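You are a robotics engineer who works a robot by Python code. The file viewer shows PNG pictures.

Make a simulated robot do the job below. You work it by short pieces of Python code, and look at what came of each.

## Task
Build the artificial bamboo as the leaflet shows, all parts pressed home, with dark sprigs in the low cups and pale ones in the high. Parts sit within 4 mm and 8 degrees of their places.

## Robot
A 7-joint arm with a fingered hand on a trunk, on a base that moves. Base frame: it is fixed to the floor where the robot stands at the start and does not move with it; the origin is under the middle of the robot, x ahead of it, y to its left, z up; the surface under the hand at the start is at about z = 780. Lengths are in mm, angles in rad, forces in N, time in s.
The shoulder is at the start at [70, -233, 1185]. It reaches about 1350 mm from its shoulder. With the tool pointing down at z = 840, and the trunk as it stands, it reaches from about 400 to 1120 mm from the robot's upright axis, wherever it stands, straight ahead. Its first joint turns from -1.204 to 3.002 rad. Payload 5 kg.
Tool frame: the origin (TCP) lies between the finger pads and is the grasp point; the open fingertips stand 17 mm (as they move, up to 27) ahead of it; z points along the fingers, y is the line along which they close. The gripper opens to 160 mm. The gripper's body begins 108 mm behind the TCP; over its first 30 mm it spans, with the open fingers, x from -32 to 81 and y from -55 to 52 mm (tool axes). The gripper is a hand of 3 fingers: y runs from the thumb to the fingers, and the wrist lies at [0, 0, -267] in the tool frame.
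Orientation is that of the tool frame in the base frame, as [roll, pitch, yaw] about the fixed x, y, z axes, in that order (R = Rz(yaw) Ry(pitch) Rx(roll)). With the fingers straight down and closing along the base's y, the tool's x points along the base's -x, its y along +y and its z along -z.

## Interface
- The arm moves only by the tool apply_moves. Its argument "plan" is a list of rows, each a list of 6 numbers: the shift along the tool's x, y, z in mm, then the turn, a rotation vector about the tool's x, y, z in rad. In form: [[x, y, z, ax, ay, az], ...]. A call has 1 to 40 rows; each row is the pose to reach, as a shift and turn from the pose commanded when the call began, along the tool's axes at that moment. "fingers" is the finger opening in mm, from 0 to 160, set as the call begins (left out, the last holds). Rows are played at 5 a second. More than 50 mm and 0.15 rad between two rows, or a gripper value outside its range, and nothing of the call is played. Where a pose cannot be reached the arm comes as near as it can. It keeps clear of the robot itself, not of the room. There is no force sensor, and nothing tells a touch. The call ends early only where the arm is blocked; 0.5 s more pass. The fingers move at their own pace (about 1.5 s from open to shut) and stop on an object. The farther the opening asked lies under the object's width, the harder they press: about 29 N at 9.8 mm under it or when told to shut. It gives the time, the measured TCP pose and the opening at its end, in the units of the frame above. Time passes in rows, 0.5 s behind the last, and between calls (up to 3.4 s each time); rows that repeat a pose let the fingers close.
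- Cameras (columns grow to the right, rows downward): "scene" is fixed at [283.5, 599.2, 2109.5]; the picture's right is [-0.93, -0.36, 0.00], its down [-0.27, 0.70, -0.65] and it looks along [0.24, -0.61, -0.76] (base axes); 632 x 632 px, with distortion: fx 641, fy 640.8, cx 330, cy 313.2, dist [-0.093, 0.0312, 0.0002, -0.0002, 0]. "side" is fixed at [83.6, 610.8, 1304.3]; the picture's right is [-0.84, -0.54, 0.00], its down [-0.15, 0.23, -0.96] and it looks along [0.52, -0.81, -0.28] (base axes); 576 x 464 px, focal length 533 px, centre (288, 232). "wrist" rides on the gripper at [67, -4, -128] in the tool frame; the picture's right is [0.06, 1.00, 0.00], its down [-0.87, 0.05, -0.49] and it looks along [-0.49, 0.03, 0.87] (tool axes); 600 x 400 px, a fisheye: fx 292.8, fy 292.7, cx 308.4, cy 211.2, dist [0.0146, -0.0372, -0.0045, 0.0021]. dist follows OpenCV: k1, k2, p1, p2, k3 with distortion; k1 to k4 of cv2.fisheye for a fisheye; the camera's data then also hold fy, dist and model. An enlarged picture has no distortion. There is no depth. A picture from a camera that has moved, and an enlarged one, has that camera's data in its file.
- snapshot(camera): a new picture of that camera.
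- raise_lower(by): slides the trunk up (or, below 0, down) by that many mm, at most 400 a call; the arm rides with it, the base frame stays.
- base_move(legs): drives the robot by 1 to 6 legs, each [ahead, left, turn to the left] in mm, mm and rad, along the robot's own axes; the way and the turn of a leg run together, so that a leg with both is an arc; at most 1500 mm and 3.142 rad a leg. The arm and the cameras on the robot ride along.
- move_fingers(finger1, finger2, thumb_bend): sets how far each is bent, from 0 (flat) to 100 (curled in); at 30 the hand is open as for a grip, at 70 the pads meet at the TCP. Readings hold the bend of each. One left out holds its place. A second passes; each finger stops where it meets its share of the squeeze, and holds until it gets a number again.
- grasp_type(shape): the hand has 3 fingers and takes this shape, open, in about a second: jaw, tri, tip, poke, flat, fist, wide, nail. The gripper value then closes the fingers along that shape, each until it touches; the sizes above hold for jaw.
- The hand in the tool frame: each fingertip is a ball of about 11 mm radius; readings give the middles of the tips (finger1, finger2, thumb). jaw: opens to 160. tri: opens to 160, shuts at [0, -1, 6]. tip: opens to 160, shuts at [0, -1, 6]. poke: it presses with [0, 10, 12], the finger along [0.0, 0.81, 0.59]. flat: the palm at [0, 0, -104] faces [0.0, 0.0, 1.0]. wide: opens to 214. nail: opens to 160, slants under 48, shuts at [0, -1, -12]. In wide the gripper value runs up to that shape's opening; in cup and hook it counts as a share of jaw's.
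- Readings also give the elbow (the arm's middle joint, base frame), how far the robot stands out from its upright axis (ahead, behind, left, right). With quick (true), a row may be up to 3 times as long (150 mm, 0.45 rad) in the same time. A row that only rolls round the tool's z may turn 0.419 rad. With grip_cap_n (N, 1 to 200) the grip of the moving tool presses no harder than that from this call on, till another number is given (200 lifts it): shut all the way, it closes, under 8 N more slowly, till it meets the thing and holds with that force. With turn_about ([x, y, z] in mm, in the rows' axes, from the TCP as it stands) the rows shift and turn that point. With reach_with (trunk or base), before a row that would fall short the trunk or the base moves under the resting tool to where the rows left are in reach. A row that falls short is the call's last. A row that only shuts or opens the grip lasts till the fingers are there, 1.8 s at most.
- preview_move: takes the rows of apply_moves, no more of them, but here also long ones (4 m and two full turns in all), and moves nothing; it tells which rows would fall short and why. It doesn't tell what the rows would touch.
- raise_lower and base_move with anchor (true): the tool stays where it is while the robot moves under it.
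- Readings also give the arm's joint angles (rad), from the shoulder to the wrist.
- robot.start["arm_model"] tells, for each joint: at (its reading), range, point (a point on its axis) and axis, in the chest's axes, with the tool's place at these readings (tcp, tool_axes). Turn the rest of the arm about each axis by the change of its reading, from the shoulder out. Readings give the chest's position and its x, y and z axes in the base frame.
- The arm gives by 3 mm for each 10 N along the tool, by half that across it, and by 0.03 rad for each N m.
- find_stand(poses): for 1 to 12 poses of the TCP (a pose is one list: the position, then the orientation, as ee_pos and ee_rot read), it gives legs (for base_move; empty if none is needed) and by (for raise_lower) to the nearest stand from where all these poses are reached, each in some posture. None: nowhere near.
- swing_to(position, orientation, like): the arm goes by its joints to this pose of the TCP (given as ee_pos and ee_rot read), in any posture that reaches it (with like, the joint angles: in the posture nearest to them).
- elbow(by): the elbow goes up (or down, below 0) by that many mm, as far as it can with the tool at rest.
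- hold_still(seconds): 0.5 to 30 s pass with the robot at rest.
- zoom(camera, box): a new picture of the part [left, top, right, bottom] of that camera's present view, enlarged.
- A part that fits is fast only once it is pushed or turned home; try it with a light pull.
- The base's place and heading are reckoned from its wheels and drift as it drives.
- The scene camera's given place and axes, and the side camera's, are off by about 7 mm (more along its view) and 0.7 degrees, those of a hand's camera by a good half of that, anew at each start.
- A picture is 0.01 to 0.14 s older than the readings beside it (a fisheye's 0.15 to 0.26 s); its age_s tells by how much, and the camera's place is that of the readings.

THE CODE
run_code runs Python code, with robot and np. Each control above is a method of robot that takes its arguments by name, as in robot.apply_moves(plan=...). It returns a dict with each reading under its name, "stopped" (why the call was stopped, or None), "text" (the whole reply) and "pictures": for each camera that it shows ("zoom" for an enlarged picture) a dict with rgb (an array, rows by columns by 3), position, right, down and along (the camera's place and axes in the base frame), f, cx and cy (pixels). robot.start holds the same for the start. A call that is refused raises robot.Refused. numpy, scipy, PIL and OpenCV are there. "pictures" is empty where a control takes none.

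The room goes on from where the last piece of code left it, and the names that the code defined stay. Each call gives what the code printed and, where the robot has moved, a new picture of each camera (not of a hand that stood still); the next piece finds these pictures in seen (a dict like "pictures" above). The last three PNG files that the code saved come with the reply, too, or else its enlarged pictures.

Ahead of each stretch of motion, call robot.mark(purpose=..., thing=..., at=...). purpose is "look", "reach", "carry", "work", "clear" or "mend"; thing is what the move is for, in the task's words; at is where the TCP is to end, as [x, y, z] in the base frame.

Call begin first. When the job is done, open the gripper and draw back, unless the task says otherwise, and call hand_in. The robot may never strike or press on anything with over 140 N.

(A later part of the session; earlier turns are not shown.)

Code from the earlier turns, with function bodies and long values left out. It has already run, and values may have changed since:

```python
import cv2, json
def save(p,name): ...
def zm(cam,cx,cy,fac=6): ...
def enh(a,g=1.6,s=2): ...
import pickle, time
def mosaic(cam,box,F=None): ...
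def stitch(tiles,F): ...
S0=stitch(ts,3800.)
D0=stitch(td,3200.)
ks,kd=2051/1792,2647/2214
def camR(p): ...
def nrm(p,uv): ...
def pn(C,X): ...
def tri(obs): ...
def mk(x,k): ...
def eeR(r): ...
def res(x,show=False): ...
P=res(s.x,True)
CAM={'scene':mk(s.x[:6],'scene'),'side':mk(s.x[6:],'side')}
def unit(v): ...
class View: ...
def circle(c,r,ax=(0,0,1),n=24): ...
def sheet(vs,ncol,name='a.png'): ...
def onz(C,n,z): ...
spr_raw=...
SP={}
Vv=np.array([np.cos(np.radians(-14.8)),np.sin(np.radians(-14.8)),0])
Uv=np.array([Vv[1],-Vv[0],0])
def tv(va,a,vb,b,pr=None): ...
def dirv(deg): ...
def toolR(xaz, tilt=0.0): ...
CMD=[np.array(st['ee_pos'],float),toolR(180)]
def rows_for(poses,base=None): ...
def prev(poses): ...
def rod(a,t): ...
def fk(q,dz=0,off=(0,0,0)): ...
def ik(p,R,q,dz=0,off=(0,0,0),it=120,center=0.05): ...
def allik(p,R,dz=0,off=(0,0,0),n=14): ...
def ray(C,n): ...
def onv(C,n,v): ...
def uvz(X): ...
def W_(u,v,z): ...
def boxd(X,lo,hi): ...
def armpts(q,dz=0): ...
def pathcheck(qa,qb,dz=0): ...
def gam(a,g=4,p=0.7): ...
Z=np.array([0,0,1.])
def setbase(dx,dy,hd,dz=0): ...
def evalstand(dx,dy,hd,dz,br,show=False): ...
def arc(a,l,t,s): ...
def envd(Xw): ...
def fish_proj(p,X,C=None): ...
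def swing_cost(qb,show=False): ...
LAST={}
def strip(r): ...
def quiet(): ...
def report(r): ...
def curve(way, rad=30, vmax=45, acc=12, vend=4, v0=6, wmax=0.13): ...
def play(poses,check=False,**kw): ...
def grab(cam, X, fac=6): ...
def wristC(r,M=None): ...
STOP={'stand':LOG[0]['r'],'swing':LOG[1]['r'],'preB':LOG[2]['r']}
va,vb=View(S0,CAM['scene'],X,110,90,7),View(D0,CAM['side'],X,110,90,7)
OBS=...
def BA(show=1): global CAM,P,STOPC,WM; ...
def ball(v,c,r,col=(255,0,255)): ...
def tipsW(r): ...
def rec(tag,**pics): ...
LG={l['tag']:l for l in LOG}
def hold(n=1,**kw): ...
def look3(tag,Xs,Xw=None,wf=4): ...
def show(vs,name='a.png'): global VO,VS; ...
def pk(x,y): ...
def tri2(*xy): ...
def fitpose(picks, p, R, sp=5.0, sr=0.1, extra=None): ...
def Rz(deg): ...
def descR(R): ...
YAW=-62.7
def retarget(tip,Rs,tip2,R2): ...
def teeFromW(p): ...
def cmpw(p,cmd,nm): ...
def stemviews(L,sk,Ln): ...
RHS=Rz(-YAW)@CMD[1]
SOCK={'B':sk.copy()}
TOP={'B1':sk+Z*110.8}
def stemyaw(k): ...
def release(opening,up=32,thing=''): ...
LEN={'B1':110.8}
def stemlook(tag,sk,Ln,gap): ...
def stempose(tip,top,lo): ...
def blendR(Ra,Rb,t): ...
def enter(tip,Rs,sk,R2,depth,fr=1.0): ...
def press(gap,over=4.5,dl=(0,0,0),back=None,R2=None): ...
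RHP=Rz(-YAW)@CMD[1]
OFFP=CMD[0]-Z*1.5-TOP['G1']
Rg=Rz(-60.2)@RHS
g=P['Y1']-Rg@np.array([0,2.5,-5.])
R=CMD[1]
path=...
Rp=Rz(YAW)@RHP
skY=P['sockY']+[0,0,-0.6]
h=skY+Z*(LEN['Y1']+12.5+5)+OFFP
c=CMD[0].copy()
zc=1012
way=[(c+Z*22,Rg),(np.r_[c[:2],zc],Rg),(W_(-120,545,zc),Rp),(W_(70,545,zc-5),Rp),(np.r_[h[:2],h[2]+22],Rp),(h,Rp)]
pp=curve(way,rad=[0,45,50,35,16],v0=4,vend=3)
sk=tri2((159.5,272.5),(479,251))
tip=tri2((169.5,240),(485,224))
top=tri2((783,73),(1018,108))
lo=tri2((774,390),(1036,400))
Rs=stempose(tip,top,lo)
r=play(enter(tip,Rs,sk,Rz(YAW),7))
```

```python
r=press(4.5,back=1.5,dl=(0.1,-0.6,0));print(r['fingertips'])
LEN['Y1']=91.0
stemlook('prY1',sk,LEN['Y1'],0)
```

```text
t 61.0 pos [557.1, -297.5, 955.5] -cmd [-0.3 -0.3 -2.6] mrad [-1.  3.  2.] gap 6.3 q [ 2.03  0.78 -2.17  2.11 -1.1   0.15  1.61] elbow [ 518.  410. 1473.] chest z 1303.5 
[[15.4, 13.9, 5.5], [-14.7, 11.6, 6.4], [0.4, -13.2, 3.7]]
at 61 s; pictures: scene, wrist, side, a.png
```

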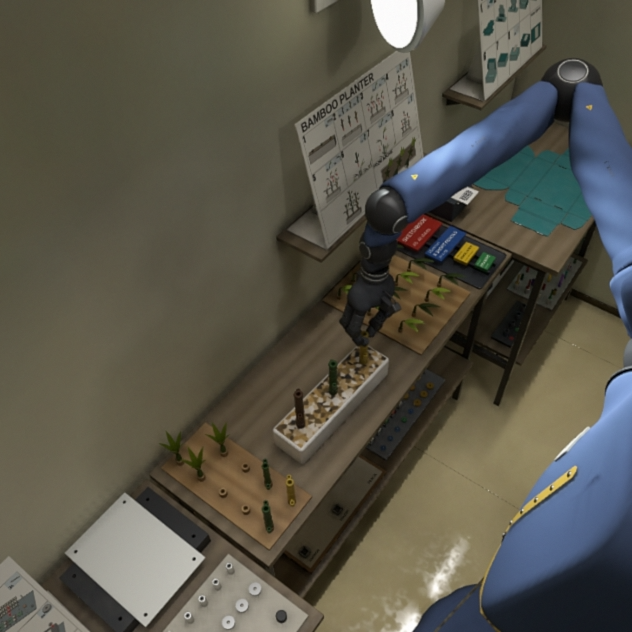

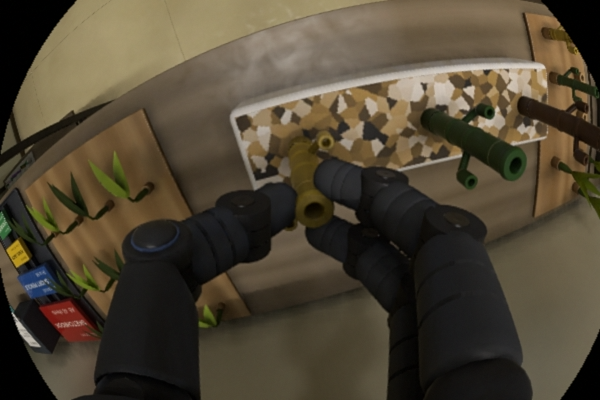

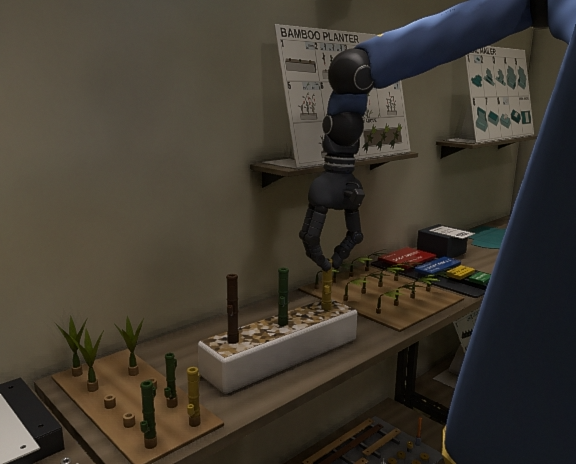

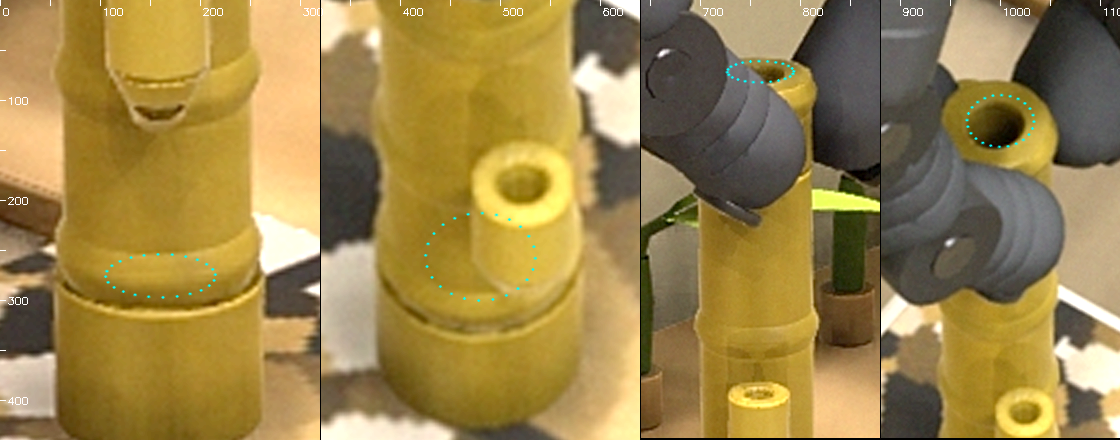

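```python
TOP['Y1']=SOCK['Y']+Z*LEN['Y1']
HT={}
for k,(a,b) in spr_raw.items():
    SP[k]=tri([(CAM['scene'],nrm(S0,(np.array(a)+.5)*ks-.5)),(CAM['side'],nrm(D0,(np.array(b)+.5)*kd-.5))])
# holder tops: refine by colour template from holder 00
X=SP['00']+[-25,5,35]
def V00(pic,cam): return View(pic,CAM[cam],X,110,90,7)
ht00=tri([(CAM['scene'],va.n((221,367))),(CAM['side'],vb.n((234,431)))]);print(ht00,SP['00'])
def match(pic,cam,X0,X1,w=16,h=20,s=6,rng_=6):
    t=View(pic,CAM[cam],X0,w,h,s).raw.astype(np.float32);v=View(pic,CAM[cam],X1,w+2*rng_,h+2*rng_,s)
    f=lambda a: np.log(a+6)
    m=cv2.matchTemplate(f(v.raw.astype(np.float32)),f(t),cv2.TM_CCOEFF_NORMED);_,mx,_,(x,y)=cv2.minMaxLoc(m)
    return v.n((x+w*s/2,y+h*s/2)),mx
for k in SP:
    (a,m1),(b,m2)=match(S0,'scene',ht00,SP[k]+ht00-SP['00']),match(D0,'side',ht00,SP[k]+ht00-SP['00'])
    HT[k]=tri([(CAM['scene'],a),(CAM['side'],b)]);print(k,uvz(HT[k]).round(1),round(m1,2),round(m2,2))
def finger_pts(y,x,thumb=False):
    y=abs(y)
    if thumb: ph=np.radians(np.interp(y,[10,13,36,90],[35,33,22,5]));B=np.array([35,-105.]);l1,l2,zt=57,41,4.3
    else: ph=np.radians(np.interp(y,[10,14,33,90],[57,55,46,15]));B=np.array([38,-105.]);l1,l2,zt=59,41.4,5.7
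    T=np.array([y,zt]);K2=T+26*np.array([np.sin(ph),-np.cos(ph)]);d=np.linalg.norm(K2-B);a=(l1**2-l2**2+d*d)/(2*d);hh=np.sqrt(max(l1**2-a*a,0));u=(K2-B)/d
    K1=B+a*u+hh*np.array([u[1],-u[0]])
    pts=[(T,9.3),(T*.67+K2*.33,9.5),(T*.33+K2*.67,9.5),(K2,13),(K2*.67+K1*.33,11),(K2*.33+K1*.67,11),(K1,15),(K1*.67+B*.33,13),(K1*.33+B*.67,13),(B,14)]
    sg=-1 if thumb else 1
    return [[x,sg*p[0],p[1],r] for p,r in pts]
def hand_spheres(y1,y2,yt):
    S=finger_pts(y1,15)+finger_pts(y2,-15)+finger_pts(yt,0,True)
    S+=[[0,y,z,35] for y in(-22,0,22) for z in(-135,)]+[[0,0,-180,35],[0,0,-220,38],[0,0,-267,45],[67,-4,-130,17],[45,-4,-135,12]]
    return np.array(S)
def sprig_pts(base,az,dark):
    e=dirv(az);t=np.cross(Z,e);f=1.09 if dark else 1;S=[np.r_[base+Z*z,3.75] for z in(3,8,13,18,23)];lv=[np.r_[base+e*2.5+Z*32,1.3],np.r_[base+e*7+Z*35.5,1.3]]
    b=np.array([10.6,0,37.7])
    for tp in([60.5*f,18.2*f,46.5],[60.5*f,-18.2*f,46.5],[63.5*f,0,66]):
        tp=np.array(tp);d=tp-b;w=unit(np.cross(d,Z))
        for s in np.linspace(0.08,1,9):
            c=b+d*s+Z*5*np.sin(np.pi*s);wd=6.5*np.sin(np.pi*s**0.75)
            for k in(-1,0,1): q=c+w*wd*k;lv.append(np.r_[base+e*q[0]+t*q[1]+Z*q[2],0.3])
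    return np.array(S),np.array(lv)
def stem_pts(top,L,r=9.5):
    S=[np.r_[top-Z*z,r] for z in np.arange(6,L,6)]
    S+=[np.r_[top+dirv(YAW)*24-Z*z,5] for z in(27,33)]+[np.r_[top-dirv(YAW)*24-Z*z,5] for z in(51,57)]
    return np.array(S)
def clear(H,p,R,O):
    if len(O)==0: return 99.
    C=p+H[:,:3]@R.T;return float((np.linalg.norm(C[:,None]-O[None,:,:3],axis=2)-H[:,3:4]-O[None,:,3]).min())
def pinchR(act,naz,lean):
    # act: +1 finger1, -1 finger2; naz: azimuth of thumb->finger line; lean: deg about that line toward azimuth naz+90
    nt=unit([15*act,19.6,1.6]);zt=unit(np.array([0,0,1.])-nt*nt[2]);A=np.array([nt,zt,np.cross(nt,zt)]).T
    n=dirv(naz);z=-(np.cos(np.radians(lean))*Z+np.sin(np.radians(lean))*dirv(naz+90));B=np.array([n,z,np.cross(n,z)]).T
    return B@A.T
def pinchP(act): return np.array([7.55*act,0,5.0])
DARK={k:(int(k[1])%2==1) for k in SP}
def evalgrip(k,left,cup,eaz,obst,act,psi,lean,y2,yo=20,hp=12):
    # psi: azimuth of pinch line relative to leaves; lean toward the leaves' side
    sg=-np.sign(psi);out=[]
    Ho=hand_spheres(yo,y2,yo) if act>0 else hand_spheres(y2,yo,yo);Hc=hand_spheres(10,y2,10) if act>0 else hand_spheres(y2,10,10)
    R=pinchR(act,165+psi,lean*sg);p=HT[k]+Z*hp-R@pinchP(act)
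    own=sprig_pts(HT[k],165,DARK[k])[1];oth=[np.vstack(sprig_pts(HT[j],165,DARK[j])) for j in left if j!=k];oth=np.vstack(oth) if oth else np.zeros((0,4))
    c_own=min([clear(Hc,p,R,own)]+[clear(Ho,p+Z*z,R,own) for z in(0,12,24,36,48)]);c_oth=min(clear(Ho,p+Z*z,R,oth) for z in(0,12,24,36,48))
    C=p+Ho[:,:3]@R.T;c_env=min((envd(C)-Ho[:,3]).min(),(C[:,2]-Ho[:,3]).min()-789)
    R=pinchR(act,eaz+psi,lean*sg);p=cup+Z*hp-R@pinchP(act)
    c_pl=min([clear(Hc,p+Z*z,R,obst) for z in(0,10,20)]+[clear(Ho,p+Z*z,R,obst) for z in(0,12,24,36,48)])
    C=p+Ho[:,:3]@R.T;c_e2=(envd(C)-Ho[:,3]).min()
    return np.round([c_own,c_oth,c_env,c_pl,c_e2],1)
eH=dirv(YAW);eL=-eH
obst=np.vstack([stem_pts(TOP[k],LEN[k]) for k in TOP])
cup=TOP['G1']+eL*24-Z*47.3
for act,psi0 in((1,-90),(-1,90),(1,90),(-1,-90)):
    res_=[]
    for dpsi in(-15,0,15):
        for lean in(0,10,20):
            for y2 in(40,50,62):
                c=evalgrip('01',list(SP),cup,YAW+180,obst,act,psi0+dpsi,lean,y2);res_.append((c.min(),psi0+dpsi,lean,y2,c))
    for x in sorted(res_,key=lambda x:-x[0])[:3]: print(act,x[1:])
```

```text
[ 516.89 -470.74  802.44] [ 516.41 -470.08  791.73]
00 [323.1 620.  802.4] 1.0 1.0
01 [391.2 620.2 802.6] 0.98 0.84
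02 [459.1 620.3 802.6] 0.96 0.8
03 [530.6 622.5 798.5] 0.93 0.66
10 [322.7 720.  802.8] 0.96 0.96
11 [390.7 720.1 803. ] 0.95 0.95
12 [458.7 720.4 803. ] 0.96 0.91
13 [530.7 723.1 798.4] 0.96 0.6
20 [322.2 819.9 802.7] 0.74 0.87
21 [390.  820.1 803.1] 0.69 0.86
22 [470.6 829.4 797.7] 0.63 0.88
23 [527.5 821.5 802.7] 0.83 0.9
1 (-90, 0, 50, array([  8.8,  -2.9,  15.6,   5.7, 142.7]))
1 (-105, 20, 62, array([ -0.4,  -4.1,  13.6,   3.9, 158. ]))
1 (-90, 0, 62, array([  8.8,  -4.2,  15.6,   5.7, 142.7]))
-1 (90, 0, 50, array([  8.8,  -1.2,  15.6,   5.7, 134.6]))
-1 (105, 20, 62, array([ -0.4,  -2.8,  13.6,   3.9, 160.3]))
-1 (75, 10, 40, array([ 10.9,  -4.5,  14.6,   5.3, 139.2]))
1 (90, 10, 50, array([  0.3,  -0.4,   8.9,   5.7, 157.3]))
1 (90, 0, 50, array([ -1.2,  -0.3,  15.6,   5.7, 134.7]))
1 (90, 10, 62, array([  7.8,  -4.3,   8.2,   5.7, 157.3]))
-1 (-90, 10, 50, array([  0.3,  -0.3,   8.9,   5.7, 182.2]))
-1 (-90, 0, 50, array([ -1.2,  -0. ,  15.6,   5.7, 158.6]))
-1 (-105, 0, 40, array([  2.7,  -4.6,  15.6,   5.4, 166.8]))
at 61 s; pictures: none, as the robot has not moved
```

```python
for k in SP: HT[k]=W_(323.1+67.9*int(k[1])-0.45*int(k[0]),620.1+100*int(k[0]),802.7)
FT={'B1':TOP['B1'],'G1':TOP['G1'],'Y1':TOP['Y1']};FT['G2']=FT['G1']+Z*LEN['G2'];FT['Y2']=FT['Y1']+Z*LEN['Y2'];FT['G3']=FT['G2']+Z*LEN['G3']
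def cupof(s,dark): return FT[s]+(eL*24-Z*47.3 if dark else eH*24-Z*23.3)
def obstacles(stems,sprigs):
    O=[stem_pts(FT[k],LEN[k],{'G2':9,'Y2':8.7,'G3':7.3}.get(k,9.5)) for k in stems]
    for s,d in sprigs: O+=list(sprig_pts(cupof(s,d),YAW+180*d,d))
    return np.vstack(O)
def search(k,left,s,O,leans=(0,8,16),top=2,acts=((1,-90),(-1,90),(1,90),(-1,-90)),y2s=(30,40,50,62),dps=(-20,-10,0,10,20)):
    d=DARK[k];out=[]
    for act,psi0 in acts:
        res_=[]
        for dpsi in dps:
            for lean in leans:
                for y2 in y2s:
                    c=evalgrip(k,left,cupof(s,d),YAW+180*d,O,act,psi0+dpsi,lean,y2);res_.append((np.minimum(c*[1,1,.5,1,.3],7).min()-0.01*abs(dpsi)-0.005*lean,psi0+dpsi,lean,y2,c))
        for x in sorted(res_,key=lambda x:-x[0])[:top]: print(k,s,'act',act,x[1:])
t0=time.time()
O3=obstacles(['B1','G1','Y1'],[])
search('21',['21','22','23','20'],'G1',O3,leans=(26,30,35),top=1)
search('20',['21','22','23','20'],'B1',O3,leans=(26,30,35),top=1)
search('00',list(SP),'Y1',O3,top=1)
search('03',list(SP),'Y1',O3,top=1)
print(time.time()-t0)
```

```text
21 G1 act 1 (-110, 26, 40, array([ -5.1,   2. ,  -7.8,  -1.3, 166.5]))
21 G1 act -1 (110, 26, 40, array([ -5.1,   1.9,  -7.7,  -1.3, 168.3]))
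21 G1 act 1 (80, 26, 62, array([ -2.8,  -0.5,  -6.5,   5.5, 200.3]))
21 G1 act -1 (-80, 26, 62, array([ -2.8,  -0.4,  -6.5,   5.5, 205.9]))
20 B1 act 1 (-110, 26, 30, array([ -4.9,   0.1,  -2.1,  -4.2, 108.8]))
20 B1 act -1 (80, 35, 40, array([10.4, 14.3, 12. ,  5.7, 64.6]))
20 B1 act 1 (80, 26, 62, array([-1.6, -1.9, -6.5,  5.5, 94.9]))
20 B1 act -1 (-100, 26, 40, array([ 1. , 15. , -1.7,  5.7, 97.7]))
00 Y1 act 1 (-70, 0, 40, array([11.3,  4.3, 15.8,  4.3, 54.8]))
00 Y1 act -1 (100, 16, 62, array([ 3. ,  1.6, 14.1,  5.5, 47.2]))
00 Y1 act 1 (90, 8, 50, array([ 0.7, -1.1, 10.7,  5.7, 46.3]))
00 Y1 act -1 (-100, 8, 50, array([ 8.7,  8.2, 10.7,  5.7, 17.6]))
03 Y1 act 1 (-100, 16, 62, array([  3.3,  -0. ,  14.1,   5.5, 111.1]))
03 Y1 act -1 (70, 0, 50, array([11.3,  8.4, 15.8,  4.3, 62.1]))
03 Y1 act 1 (100, 0, 50, array([ 7. ,  6. , 15.8,  5.7, 94.8]))
03 Y1 act -1 (-90, 8, 50, array([  0.6,  -0. ,  10.7,   5.7, 140.8]))
22.195627450942993
at 61 s; pictures: none, as the robot has not moved
```

```python
plan=[('00','Y1'),('01','Y1'),('11','G1'),('10','G1'),('21','B1'),('20','B1'),('03','Y2'),('02','Y2'),('13','G2'),('12','G2'),('23','G3'),('22','G3')]
left=list(SP);placed=[]
for i,(k,s) in enumerate(plan):
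    stems=['B1','G1','Y1']+(['G2','Y2'] if i>=6 else [])+(['G3'] if i>=10 else [])
    O=obstacles(stems,placed)
    leans={'0':(0,8),'1':(10,16,24),'2':(29,33,37)}[k[0]]
    search(k,left,s,O,leans=leans,top=2,acts=((1,-90),),y2s=(36,44,52),dps=(-5,5,10,15))
    left.remove(k);placed.append((s,DARK[k]))
```

```text
00 Y1 act 1 (-75, 0, 52, array([11.1,  6.3, 15.8,  5.3, 52.5]))
00 Y1 act 1 (-75, 0, 44, array([11.1,  3.8, 15.8,  5.3, 52.5]))
01 Y1 act 1 (-95, 8, 52, array([  6.2,  -3.3,  14.9,   5.7, 109.8]))
01 Y1 act 1 (-75, 8, 36, array([ 11. ,  -3.5,  14.9,   5.3, 110.9]))
11 G1 act 1 (-95, 10, 52, array([  6. ,  -4.3,  14.7,   5.7, 157.8]))
11 G1 act 1 (-75, 10, 36, array([ 10.9,  -4.7,  13.6,   5.3, 167.8]))
10 G1 act 1 (-80, 10, 52, array([10.7,  7.4, 14.7,  5.7, 58.5]))
10 G1 act 1 (-80, 16, 52, array([10.6,  7.5, 14.1,  5.7, 49. ]))
21 B1 act 1 (-85, 33, 36, array([  9.4,  -9. ,   9.5,   0.6, 204.2]))
21 B1 act 1 (-85, 33, 44, array([  9.4,  -9. ,   7.4,   5.7, 199. ]))
20 B1 act 1 (-85, 37, 36, array([ 8.8, 45.6, 12.2,  5.7, 51.4]))
20 B1 act 1 (-80, 33, 36, array([10.4, 42.6, 12.3,  5.7, 56.3]))
03 Y2 act 1 (-80, 8, 44, array([10.8, -2.4, 14.9,  5.7, 70.7]))
03 Y2 act 1 (-85, 8, 44, array([10.2, -2.9, 14.9,  5.7, 69.8]))
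02 Y2 act 1 (-80, 0, 52, array([10.9,  7.8, 15.8,  5.7, 43.9]))
02 Y2 act 1 (-80, 8, 52, array([10.8,  7.7, 14.9,  5.7, 39.3]))
13 G2 act 1 (-85, 24, 52, array([ 10.2,   0.2,  13.3,   5.7, 149.4]))
13 G2 act 1 (-75, 24, 44, array([ 10.7,  -0. ,  13.3,   5.7, 159.2]))
12 G2 act 1 (-80, 10, 52, array([10.7,  7.4, 14.7,  5.7, 66. ]))
12 G2 act 1 (-80, 16, 52, array([10.6,  7.5, 14.1,  5.7, 50.9]))
23 G3 act 1 (-80, 37, 44, array([ 10.4,  13.8,  11.5,   5.7, 155.9]))
23 G3 act 1 (-75, 29, 36, array([ 10.7,  14.2,  12.3,   5.7, 156.9]))
22 G3 act 1 (-80, 33, 36, array([10.4, 99. , 12.3,  5.7, 26.4]))
22 G3 act 1 (-75, 29, 36, array([10.7, 99. , 12.3,  5.7, 49.1]))
at 61 s; pictures: none, as the robot has not moved
```

```python
plan=[('00','Y1'),('10','G1'),('20','B1'),('01','Y1'),('11','G1'),('21','B1'),('02','Y2'),('12','G2'),('03','Y2'),('13','G2'),('22','G3'),('23','G3')]
left=list(SP);placed=[]
for i,(k,s) in enumerate(plan):
    stems=['B1','G1','Y1']+(['G2','Y2'] if i>=6 else [])+(['G3'] if i>=10 else [])
    O=obstacles(stems,placed)
    leans={'0':(0,8),'1':(10,18),'2':(30,35)}[k[0]]
    search(k,left,s,O,leans=leans,top=1,acts=((1,-90),),y2s=(38,46,54,62),dps=(5,10,15))
    left.remove(k);placed.append((s,DARK[k]))
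```

```text
00 Y1 act 1 (-75, 0, 46, array([11.1,  5.5, 15.8,  5.3, 52.5]))
10 G1 act 1 (-75, 10, 38, array([10.9, -3.8, 13.6,  5.3, 56.6]))
20 B1 act 1 (-75, 35, 38, array([ 10.6, -10.2,  12.4,   5.2,  44. ]))
01 Y1 act 1 (-85, 0, 54, array([10.1,  0.7, 15.8,  1.1, 94.7]))
11 G1 act 1 (-75, 10, 38, array([ 10.9,  -4.7,  13.6,   1.4, 167.8]))
21 B1 act 1 (-85, 30, 38, array([  9.6, -10.5,   6.7,   3.1, 201.2]))
02 Y2 act 1 (-75, 0, 54, array([11.1,  6.3, 15.8,  5.7, 47.3]))
12 G2 act 1 (-75, 10, 38, array([10.9, -3.8, 13.6,  5.7, 64.2]))
03 Y2 act 1 (-85, 8, 54, array([10.2,  4.9, 14.9,  2. , 66.5]))
13 G2 act 1 (-85, 18, 46, array([ 10.4,  -2.1,  13.9,   5.7, 148.1]))
22 G3 act 1 (-75, 35, 38, array([ 10.6, -10.2,  12.4,   5.7,  26.3]))
23 G3 act 1 (-80, 35, 38, array([ 10.4,  99. ,  12.4,   5.7, 156.4]))
at 61 s; pictures: none, as the robot has not moved
```

```python
t0=time.time()
def clearv(Cs,rs,O):
    d2=(Cs**2).sum(1)[:,None]+(O[:,:3]**2).sum(1)[None]-2*Cs@O[:,:3].T
    return float((np.sqrt(np.maximum(d2,0))-rs[:,None]-O[None,:,3]).min())
def hands(act,y2,yo=18): return (hand_spheres(yo,y2,yo) if act>0 else hand_spheres(y2,yo,yo)),(hand_spheres(10,y2,10) if act>0 else hand_spheres(y2,10,10))
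def sweep(H,p,R,zs): C=p+H[:,:3]@R.T;return np.vstack([C+Z*z for z in zs]),np.tile(H[:,3],len(zs))
NB={(di,dj,d):np.vstack(sprig_pts(100*di*Vv+68*dj*Uv,165,d)) for di in(-1,0,1) for dj in(-1,0,1) if di or dj for d in(False,True)}
OWN={d:sprig_pts(np.zeros(3),165,d)[1] for d in(False,True)}
def near(O,c): return O[np.linalg.norm(O[:,:3]-c,axis=1)<170]
base_spr=[(s,d) for s in('B1','G1','Y1') for d in(False,True)]
PO={(d,o):near(obstacles(['B1','G1','Y1','G2','Y2'],base_spr+[('Y2',True),('Y2',False)]+([('G2',not d)] if o else [])),cupof('G2',d))-np.r_[cupof('G2',d),0] for d in(False,True) for o in(0,1)}
PO1={(d,o):near(obstacles(['B1','G1','Y1'],[x for x in base_spr if x[0]!='G1']+([('G1',not d)] if o else [])),cupof('G1',d))-np.r_[cupof('G1',d),0] for d in(False,True) for o in(0,1)}
OPT=[]
for act in(1,-1):
  for psi in [s*a for s in(1,-1) for a in(70,77,84,91,98,105)]:
    if act==-1 and psi>0: continue
    for lean in(-8,0,8,16,24,30,36,42):
      for y2 in(30,38,46,54,62,72):
        Ho,Hc=hands(act,y2);sg=-np.sign(psi);R=pinchR(act,165+psi,lean*sg);p=Z*12-R@pinchP(act)
        Cs,rs=sweep(Ho,p,R,(0,12,24,36,48));Cc,rc=sweep(Hc,p,R,(0,))
        own={d:min(clearv(Cs,rs,OWN[d]),clearv(Cc,rc,OWN[d])) for d in(False,True)}
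        if max(own.values())<2: continue
        o=dict(act=act,psi=psi,lean=lean,y2=y2,own=own,nb={k:clearv(Cs,rs,v) for k,v in NB.items()})
        C0=p+Ho[:,:3]@R.T;o['env']={i:min((envd(C0+HT[str(i)+'1'])-Ho[:,3]).min(),2*((C0[:,2]-Ho[:,3]).min()+13.7)) for i in range(3)}
        o['pl']={};o['env2']={}
        for d in(False,True):
            R=pinchR(act,YAW+180*d+psi,lean*sg);p=Z*12-R@pinchP(act);Cs,rs=sweep(Ho,p,R,(0,12,24,36,48));Cc,rc=sweep(Hc,p,R,(0,10,20))
            for oo in(0,1): o['pl'][d,oo]=min(clearv(Cs,rs,PO[d,oo]),clearv(Cc,rc,PO[d,oo]),clearv(Cs,rs,PO1[d,oo]))
            o['az',d]=np.degrees(np.arctan2(R[1,0],R[0,0]))
            if not d:
                C0=p+Ho[:,:3]@R.T
                for s in FT: o['env2'][s]=min((envd(C0+cupof(s,False)+Z*z)-Ho[:,3]).min() for z in(0,40))
        OPT.append(o)
print(len(OPT),time.time()-t0)
def j7ok(o,d,s):
    dl=o['psi']+(52.6 if o['act']>0 else 127.4);a=YAW+180*d+dl;a0={'B':258,'G':246,'Y':235}[s[0]]
    j=a0-a if d else a0-a-360
    return abs(j)<160
def score(o,k,left,s,other):
    d=DARK[k];i,j=int(k[0]),int(k[1])
    if not j7ok(o,d,s): return -99
    c=min(o['own'][d],o['pl'][d,other],o['env'][i]*0.5,99 if d else o['env2'][s]*0.2)
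    for m in left:
        di,dj=int(m[0])-i,int(m[1])-j
        if m!=k and abs(di)<2 and abs(dj)<2: c=min(c,o['nb'][di,dj,DARK[m]])
    return c
for k in SP:
    b=max(OPT,key=lambda o:min(score(o,k,list(SP),'G1',0),6)-0.01*abs(o['lean']));print(k,round(score(b,k,list(SP),'G1',0),1),[b[x] for x in('act','psi','lean','y2')])
```

```text
450 11.76080322265625
00 5.7 [1, -77, -8, 54]
01 4.3 [-1, -84, 8, 72]
02 2.6 [-1, -77, 8, 72]
03 5.7 [1, -77, 42, 54]
10 4.5 [-1, -105, 16, 46]
11 4.3 [-1, -84, 8, 72]
12 2.6 [-1, -77, 8, 72]
13 5.7 [1, -77, 42, 54]
20 -1.5 [-1, -98, 24, 46]
21 -4.7 [1, 84, 24, 62]
22 -4.7 [-1, -84, 24, 62]
23 5.7 [1, -77, 30, 38]
at 61 s; pictures: none, as the robot has not moved
```

```python
import functools
keys=sorted(SP)
def cost(o): return 0.012*abs(o['lean'])+0.01*max(0,o['y2']-46)+(0.25 if o['psi']>0 else 0)
@functools.lru_cache(None)
def bestgrip(k,nbs,s,other):
    b=max(OPT,key=lambda o:min(score(o,k,nbs,s,other),5)-cost(o));sc=score(b,k,nbs,s,other);return min(sc,5)-cost(b),sc,b
slots=[('B1','G1','Y1')]*6+[('G2','Y2')]*4+[('G3',)]*2
@functools.lru_cache(None)
def dp(left,done):
    if not left: return (0,())
    best=(1e9,())
    for k in left:
        d=DARK[k];nbs=tuple(m for m in left if m!=k and abs(int(m[0])-int(k[0]))<2 and abs(int(m[1])-int(k[1]))<2)
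        for s in slots[12-len(left)]:
            if (s,d) in done: continue
            v,sc,b=bestgrip(k,nbs,s,int((s,not d) in done))
            if sc<2.5: continue
            dn=frozenset(x for x in done|{(s,d)})
            c,rest=dp(tuple(m for m in left if m!=k),dn);c+=(5-v)**2
            if c<best[0]: best=(c,((k,s,'dark' if d else 'pale',round(sc,1),b['act'],b['psi'],b['lean'],b['y2']),)+rest)
    return best
t0=time.time();c,PLAN=dp(tuple(keys),frozenset());print(c,time.time()-t0)
for x in PLAN: print(x)
```

```text
0.7930880000000013 5.082625150680542
('00', 'Y1', 'pale', 5.4, 1, -77, 0, 54)
('01', 'B1', 'dark', 5.6, -1, -105, 0, 46)
('23', 'G1', 'dark', 5.7, 1, -77, 30, 38)
('22', 'B1', 'pale', 5.7, 1, -77, 30, 38)
('13', 'Y1', 'dark', 5.0, 1, -91, 16, 46)
('12', 'G1', 'pale', 5.1, 1, -91, 24, 38)
('21', 'G2', 'dark', 5.7, 1, -77, 30, 38)
('11', 'Y2', 'dark', 5.3, 1, -91, 24, 46)
('02', 'G2', 'pale', 5.4, 1, -77, 0, 38)
('10', 'Y2', 'pale', 5.7, 1, -91, 8, 62)
('03', 'G3', 'dark', 5.6, -1, -105, 0, 46)
('20', 'G3', 'pale', 5.7, 1, -77, 30, 38)
at 61 s; pictures: none, as the robot has not moved
```

```python
def bend(y): return float(70-(abs(y)-11)/1.98)
def fing(act,ya,yi,yt):
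    kw=dict(thumb_bend=bend(yt))
    kw['finger1' if act>0 else 'finger2']=bend(ya)
    if yi is not None: kw['finger2' if act>0 else 'finger1']=bend(yi)
    r=robot.move_fingers(**kw);LAST['r']=r;print('tips',r['fingertips'],r['bend'],r['finger_gap'],r['stopped']);return r
def gripR(pl,eaz):
    k,s,_,_,act,psi,lean,y2=pl;return pinchR(act,eaz+psi,-lean*np.sign(psi))
q=np.array(LAST['r']['joint angles'])
for pl in PLAN:
    k,s=pl[:2];d=DARK[k];o=[]
    for X_,az in((HT[k],165),(cupof(s,d),YAW+180*d)):
        R=gripR(pl,az);a=np.degrees(np.arctan2(R[1,0],R[0,0]));q0=q.copy();q0[6]=np.clip(np.radians(((235-a)+180)%360-180),-2.7,2.7)
        qq,e,m,pts=ik(X_+Z*12-R@pinchP(pl[4]),R,q0,center=0.1,it=50);S,r_,_,_=armpts(qq);o.append((round(e),round(m,2),round(qq[6],2),round((envd(S)-r_)[:-5].min())))
    print(k,s,o)
pl=PLAN[0];k=pl[0];Rg=gripR(pl,165);g=HT[k]+Z*12-Rg@pinchP(1)
robot.mark(purpose='clear',thing='long yellow stem',at=[float(x) for x in CMD[0]+Z*35])
fing(1,22,54,19)
robot.mark(purpose='reach',thing='pale sprig',at=[float(x) for x in g])
c=CMD[0].copy();R=CMD[1]
r=play(curve([(c+Z*42,R),(np.r_[g[:2],915],Rg),(g,Rg)],rad=[20,35],v0=4,vend=3),check=True)
def wview(L,X,w,h,s,gain=3): return View(L['wrist'],wristC(L['r']),X,w,h,s,gain=gain,up=eeR(L['r'])[:,0])
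def look3(tag,Xs,Xw=None,wf=4):
    return rec(tag,wrist=grab('wrist',Xs if Xw is None else Xw,wf),side=grab('side',Xs),scene=grab('scene',Xs))
X=HT[k]+Z*28+dirv(165)*22
L=look3('pre00',X,X,3.2)
vs=[View(L['side'],CAM['side'],X,90,90,6,gain=3),View(L['scene'],CAM['scene'],X,90,90,6,gain=3),wview(L,X,100,100,6)]
for v in vs:
    v.circ(HT[k],5.75,(0,255,255))
    for t in tipsW(r): ball(v,t,9)
show(vs)
```

```text
00 Y1 [(0, np.float64(0.28), np.float64(1.24), 59), (0, np.float64(0.28), np.float64(-0.62), 60)]
01 B1 [(0, np.float64(0.26), np.float64(0.29), 81), (0, np.float64(0.38), np.float64(2.11), 70)]
23 G1 [(0, np.float64(0.68), np.float64(0.64), 12), (76, np.float64(0.0), np.float64(3.0), 72)]
22 B1 [(0, np.float64(0.68), np.float64(0.73), 11), (0, np.float64(0.41), np.float64(-0.6), 58)]
13 Y1 [(0, np.float64(0.43), np.float64(0.99), 44), (14, np.float64(0.0), np.float64(3.0), 125)]
12 G1 [(0, np.float64(0.55), np.float64(1.07), 82), (0, np.float64(0.38), np.float64(-0.46), 26)]
21 G2 [(0, np.float64(0.66), np.float64(0.82), 10), (62, np.float64(0.0), np.float64(3.0), 82)]
11 Y2 [(0, np.float64(0.53), np.float64(1.19), 82), (62, np.float64(0.0), np.float64(3.0), 96)]
02 G2 [(0, np.float64(0.24), np.float64(0.96), 61), (0, np.float64(0.32), np.float64(-0.46), 86)]
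10 Y2 [(0, np.float64(0.34), np.float64(1.39), 6), (0, np.float64(0.27), np.float64(-0.47), 49)]
03 G3 [(0, np.float64(0.23), np.float64(0.01), 83), (0, np.float64(0.33), np.float64(1.99), 112)]
20 G3 [(0, np.float64(0.65), np.float64(0.91), 9), (0, np.float64(0.34), np.float64(-0.74), 38)]
tips [[14.9, 23.3, 5.9], [-14.4, 35.5, 7.6], [0.5, -19.8, 4.4]] [64.0, 57.0, 66.0] 30.7 None
t 66.1 pos [524.0, -475.6, 820.1] -cmd [1.2 0.3 0.7] mrad [-2.  0. -0.] gap 30.7 q [ 1.8   1.01 -2.17  1.9  -1.11  0.03  1.27] elbow [ 610.  342. 1360.] chest z 1307.3
at 66 s; pictures: scene, wrist, side, a.png
```

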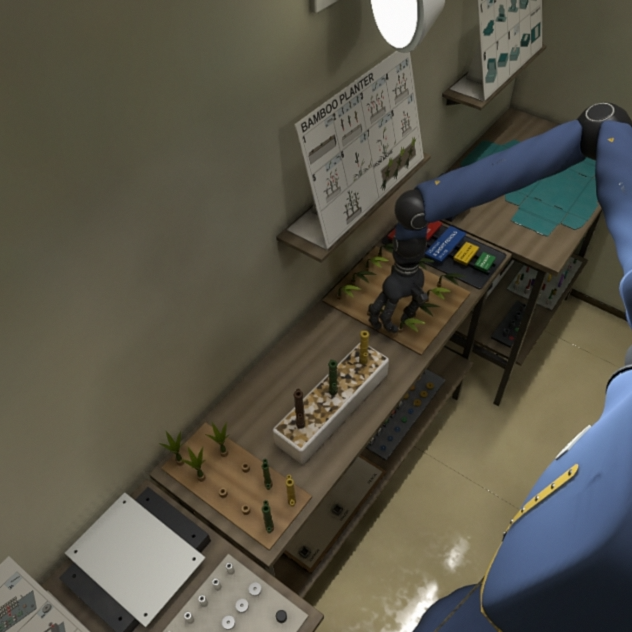

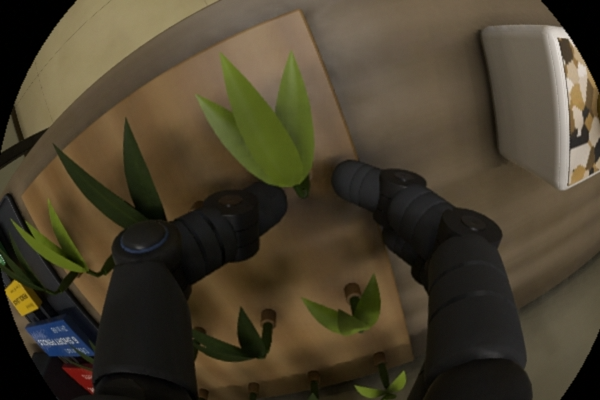

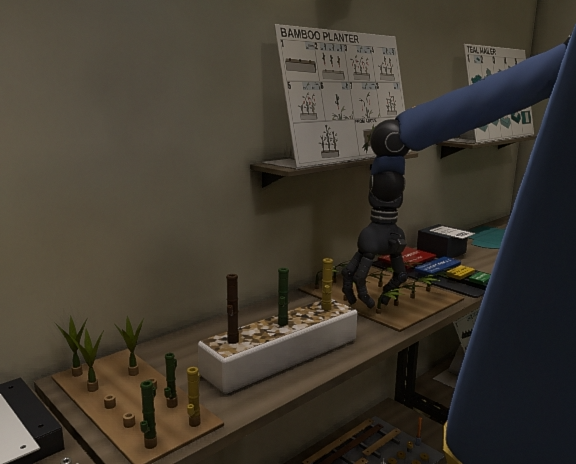

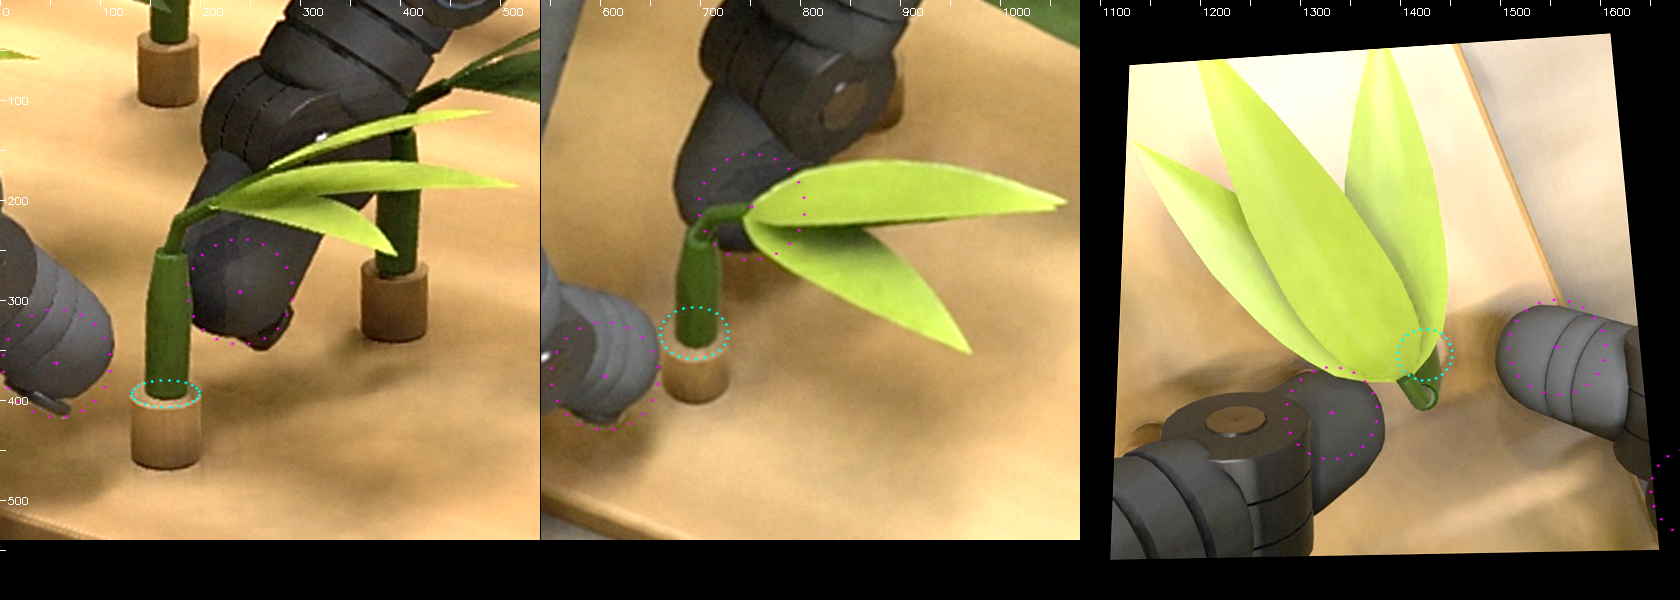

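```python
f1=tri2((60,357),(605,369));th=tri2((242,288),(752,200))
s0=tri2((166.5,393),(696,335));s1=tri2((170,255),(699,239))
Rc=CMD[1];T=np.array(LAST['r']['fingertips']);print(T)
tcp=((f1-Rc@T[0])+(th-Rc@T[2]))/2;print('tcp seen - cmd',f1-Rc@T[0]-CMD[0],th-Rc@T[2]-CMD[0])
print('shank in tool',Rc.T@(s0+(s1-s0)*12/25-tcp),Rc.T@(s0+(s1-s0)*12/25-(f1-Rc@T[0])),s1-s0)
L=LG['pre00'];L['wristb']=stitch([zm('wrist',x,y,5) for x in(230,300) for y in(90,160)],1400.)
X=HT['00']+Z*40+dirv(165)*35
show([View(L['side'],CAM['side'],X,80,66,7,gain=2.3),View(L['scene'],CAM['scene'],X,80,66,7,gain=2.3),View(L['wristb'],wristC(L['r']),X,76,90,6,gain=2,up=eeR(L['r'])[:,0])])
```

```text
tri [ 527.24 -448.9   816.49] res mm [0.17, 0.17]
   tri [ 511.17 -491.62  814.81] res mm [0.04, 0.03]
   tri [ 516.45 -469.99  803.15] res mm [0.0, 0.0]
   tri [ 515.62 -469.77  828.65] res mm [0.04, 0.04]
[[ 14.9  23.3   5.9]
 [-16.1  53.8   5.9]
 [  0.5 -19.8   4.4]]
tcp seen - cmd [ 1.13 -0.79  1.2 ] [ 1.31 -1.07  0.81]
shank in tool [10.36  0.02  5.43] [10.2  -0.04  5.62] [-0.83  0.22 25.5 ]
at 66 s; pictures: a.png
```

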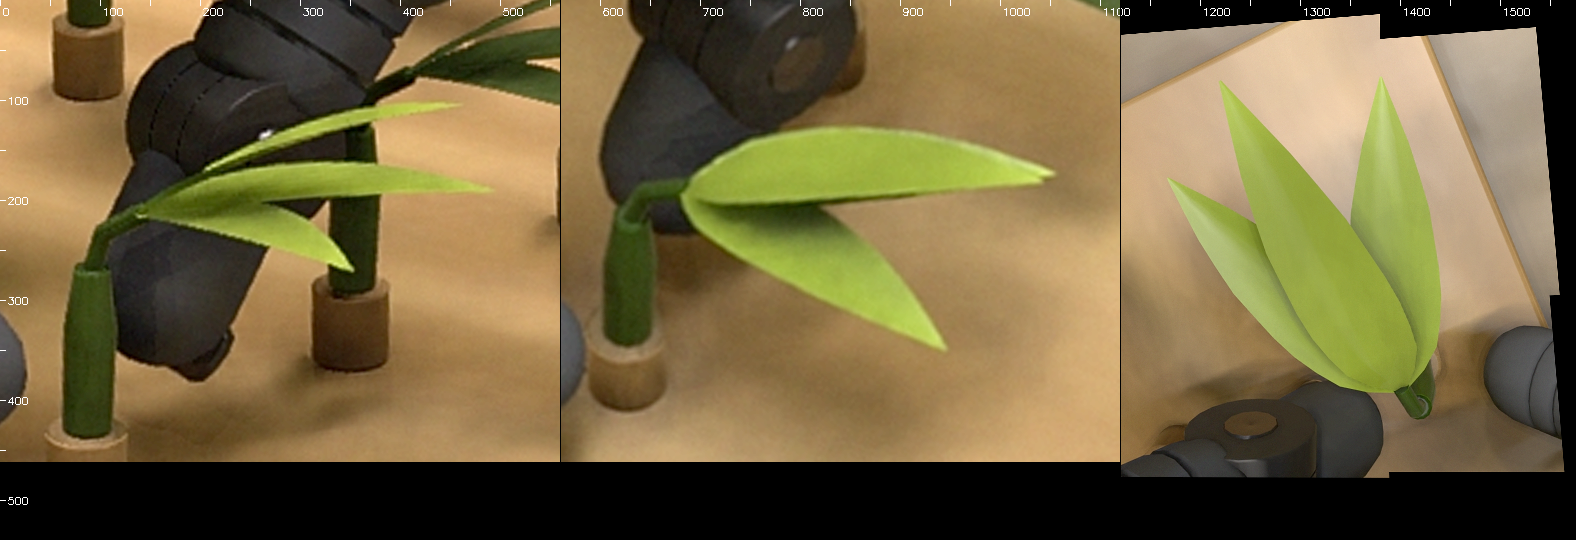

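```python
tL=tri2((354,272),(947,350));tR=tri2((494,190),(1056,174));tM=tri2((463,104),(1044,181))
for nm,X_,uv in(('L',tL,(1382,76)),('R',tR,(1167,178)),('M',tM,(1219,79))):
    o=pk(*uv);OBS.append(('pre00','q00'+nm,o[1],1.5/1400));P['q00'+nm]=X_
for nm,a,b in(('L',(354,272),(947,350)),('R',(494,190),(1056,174)),('M',(463,104),(1044,181))):
    OBS+=[('side','q00'+nm,pk(*a)[1],1/3200),('scene','q00'+nm,pk(*b)[1],1/3800)]
STOP['pre00']=LG['pre00']['r']
ax=unit(s1-s0);e=(tL+tR)/2-s0;e=unit(e-ax*(e@ax));Rs=np.array([e,np.cross(ax,e),ax]).T;print(descR(Rs))
MP={nm:Rs.T@(X_-s0) for nm,X_ in(('L',tL),('R',tR),('M',tM),('top',s1))};print(MP)
g=CMD[0]+CMD[1][:,0]*2.6
robot.mark(purpose='reach',thing='pale sprig',at=[float(x) for x in g])
play([(CMD[0]*.4+g*.6,CMD[1]),(g,CMD[1])])
r=robot.move_fingers(finger1=74,thumb_bend=72.5);LAST['r']=r;print(r['fingertips'],r['bend'],r['finger_gap'])
X=HT['00']+Z*28+dirv(165)*22
L=look3('grip00',X,X,3)
vs=[View(L['side'],CAM['side'],X,90,80,6,gain=3),View(L['scene'],CAM['scene'],X,90,80,6,gain=3),wview(L,X,90,100,5.5)]
for v in vs:
    v.dots(np.array([tL,tR,tM,s0,s1]),(0,0,255),1.5)
    for t in tipsW(r): ball(v,t,9)
show(vs)
```

```text
tri [ 463.31 -438.24  848.3 ] res mm [0.02, 0.02]
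   tri [ 454.22 -472.42  849.17] res mm [0.4, 0.39]
   tri [ 452.71 -453.88  869.24] res mm [0.21, 0.21]
yaw 165.8 tilt (x,y) deg [-1.9  0.5]
{'L': array([ 57.77, -17.68,  47.12]), 'R': array([58.14, 17.68, 47.99]), 'M': array([63.5 ,  0.09, 68.26]), 'top': array([-0.  , -0.  , 25.52])}
t 66.7 pos [522.9, -474.1, 821.1] -cmd [2.1 0.1 1.6] mrad [-2.  0. -0.] gap 30.7 q [ 1.8   1.01 -2.17  1.91 -1.11  0.03  1.28] elbow [ 603.  341. 1363.] chest z 1307.3 
[[14.3, 11.9, 4.1], [-16.1, 53.8, 5.9], [0.1, -8.5, 4.9]] [70.0, 48.0, 70.0] 9.7
at 68 s; pictures: scene, wrist, side, a.png
```

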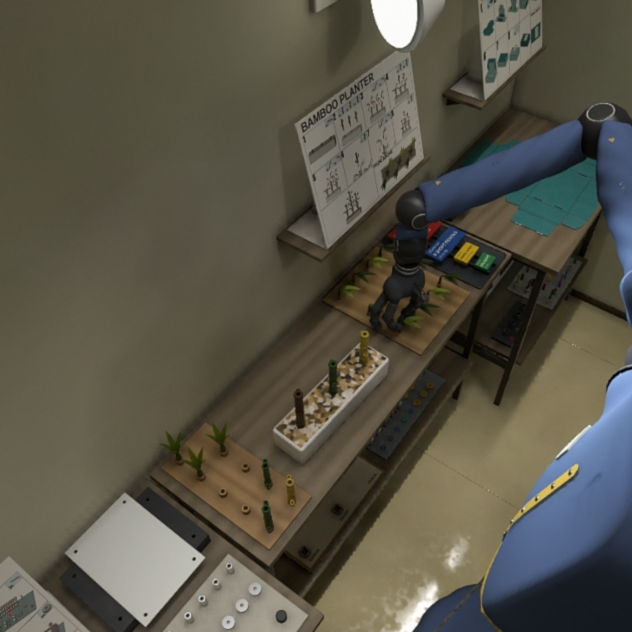

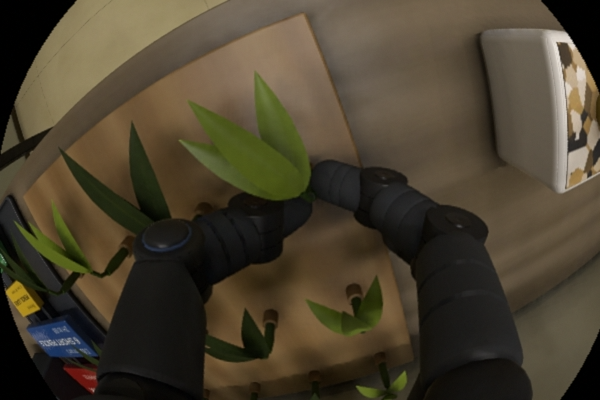

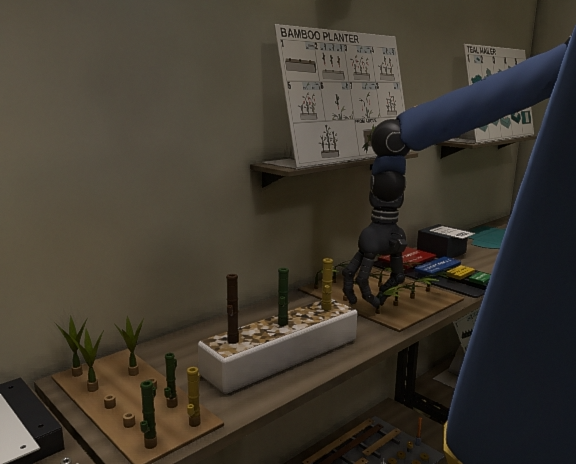

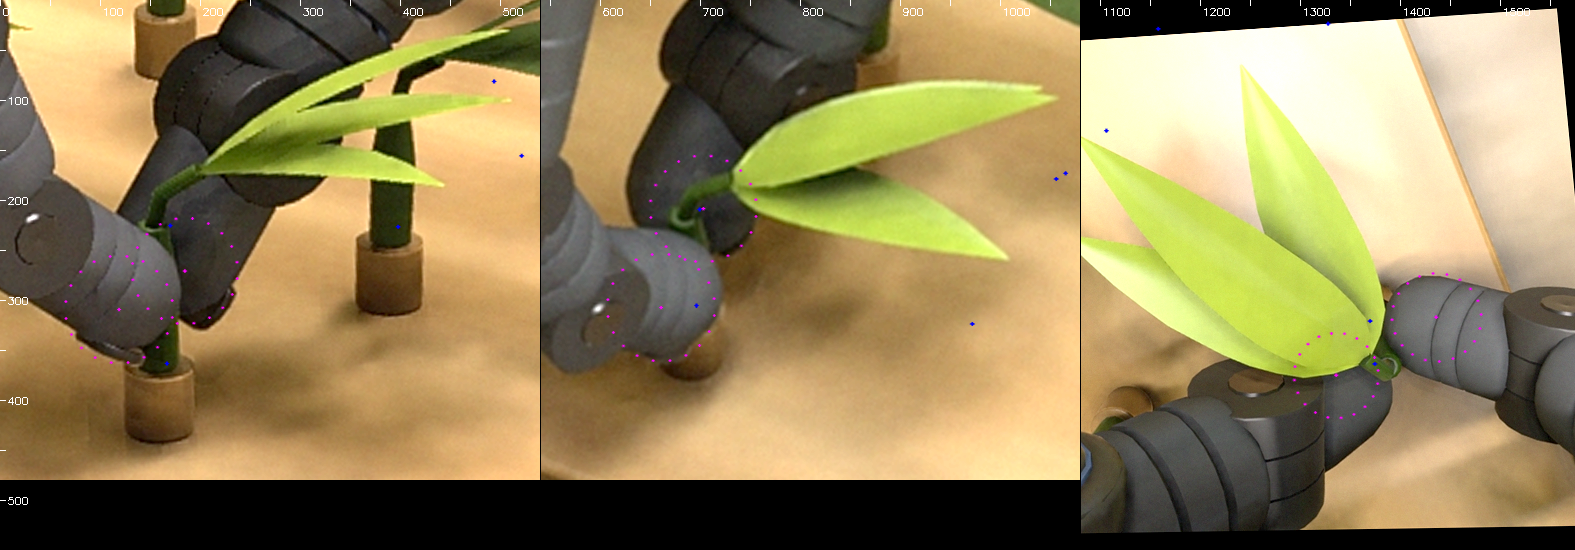

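```python
robot.mark(purpose='carry',thing='pale sprig',at=[float(x) for x in cupof('Y1',False)+Z*17])
c=CMD[0].copy();R=CMD[1]
r=play(curve([(c+Z*50,R)],v0=3,vend=6,acc=6));print(r['fingertips'])
X=HT['00']+Z*72+dirv(175)*22
L=look3('lift00',X,X+Z*15,2.6)
vs=[View(L['side'],CAM['side'],X,90,90,6,gain=3),View(L['scene'],CAM['scene'],X,90,90,6,gain=3),wview(L,X+Z*10,100,100,5.5,2.2)]
show(vs)
```

```text
t 69.5 pos [521.9, -474.5, 870.1] -cmd [ 1.1 -0.3  0.6] mrad [-1. -3.  0.] gap 9.7 q [ 1.88  1.03 -2.16  1.94 -1.18  0.08  1.29] elbow [ 612.  329. 1383.] chest z 1304.8 
[[14.3, 11.9, 4.1], [-16.1, 53.8, 5.9], [0.2, -8.0, 2.5]]
at 69 s; pictures: scene, wrist, side, a.png
```

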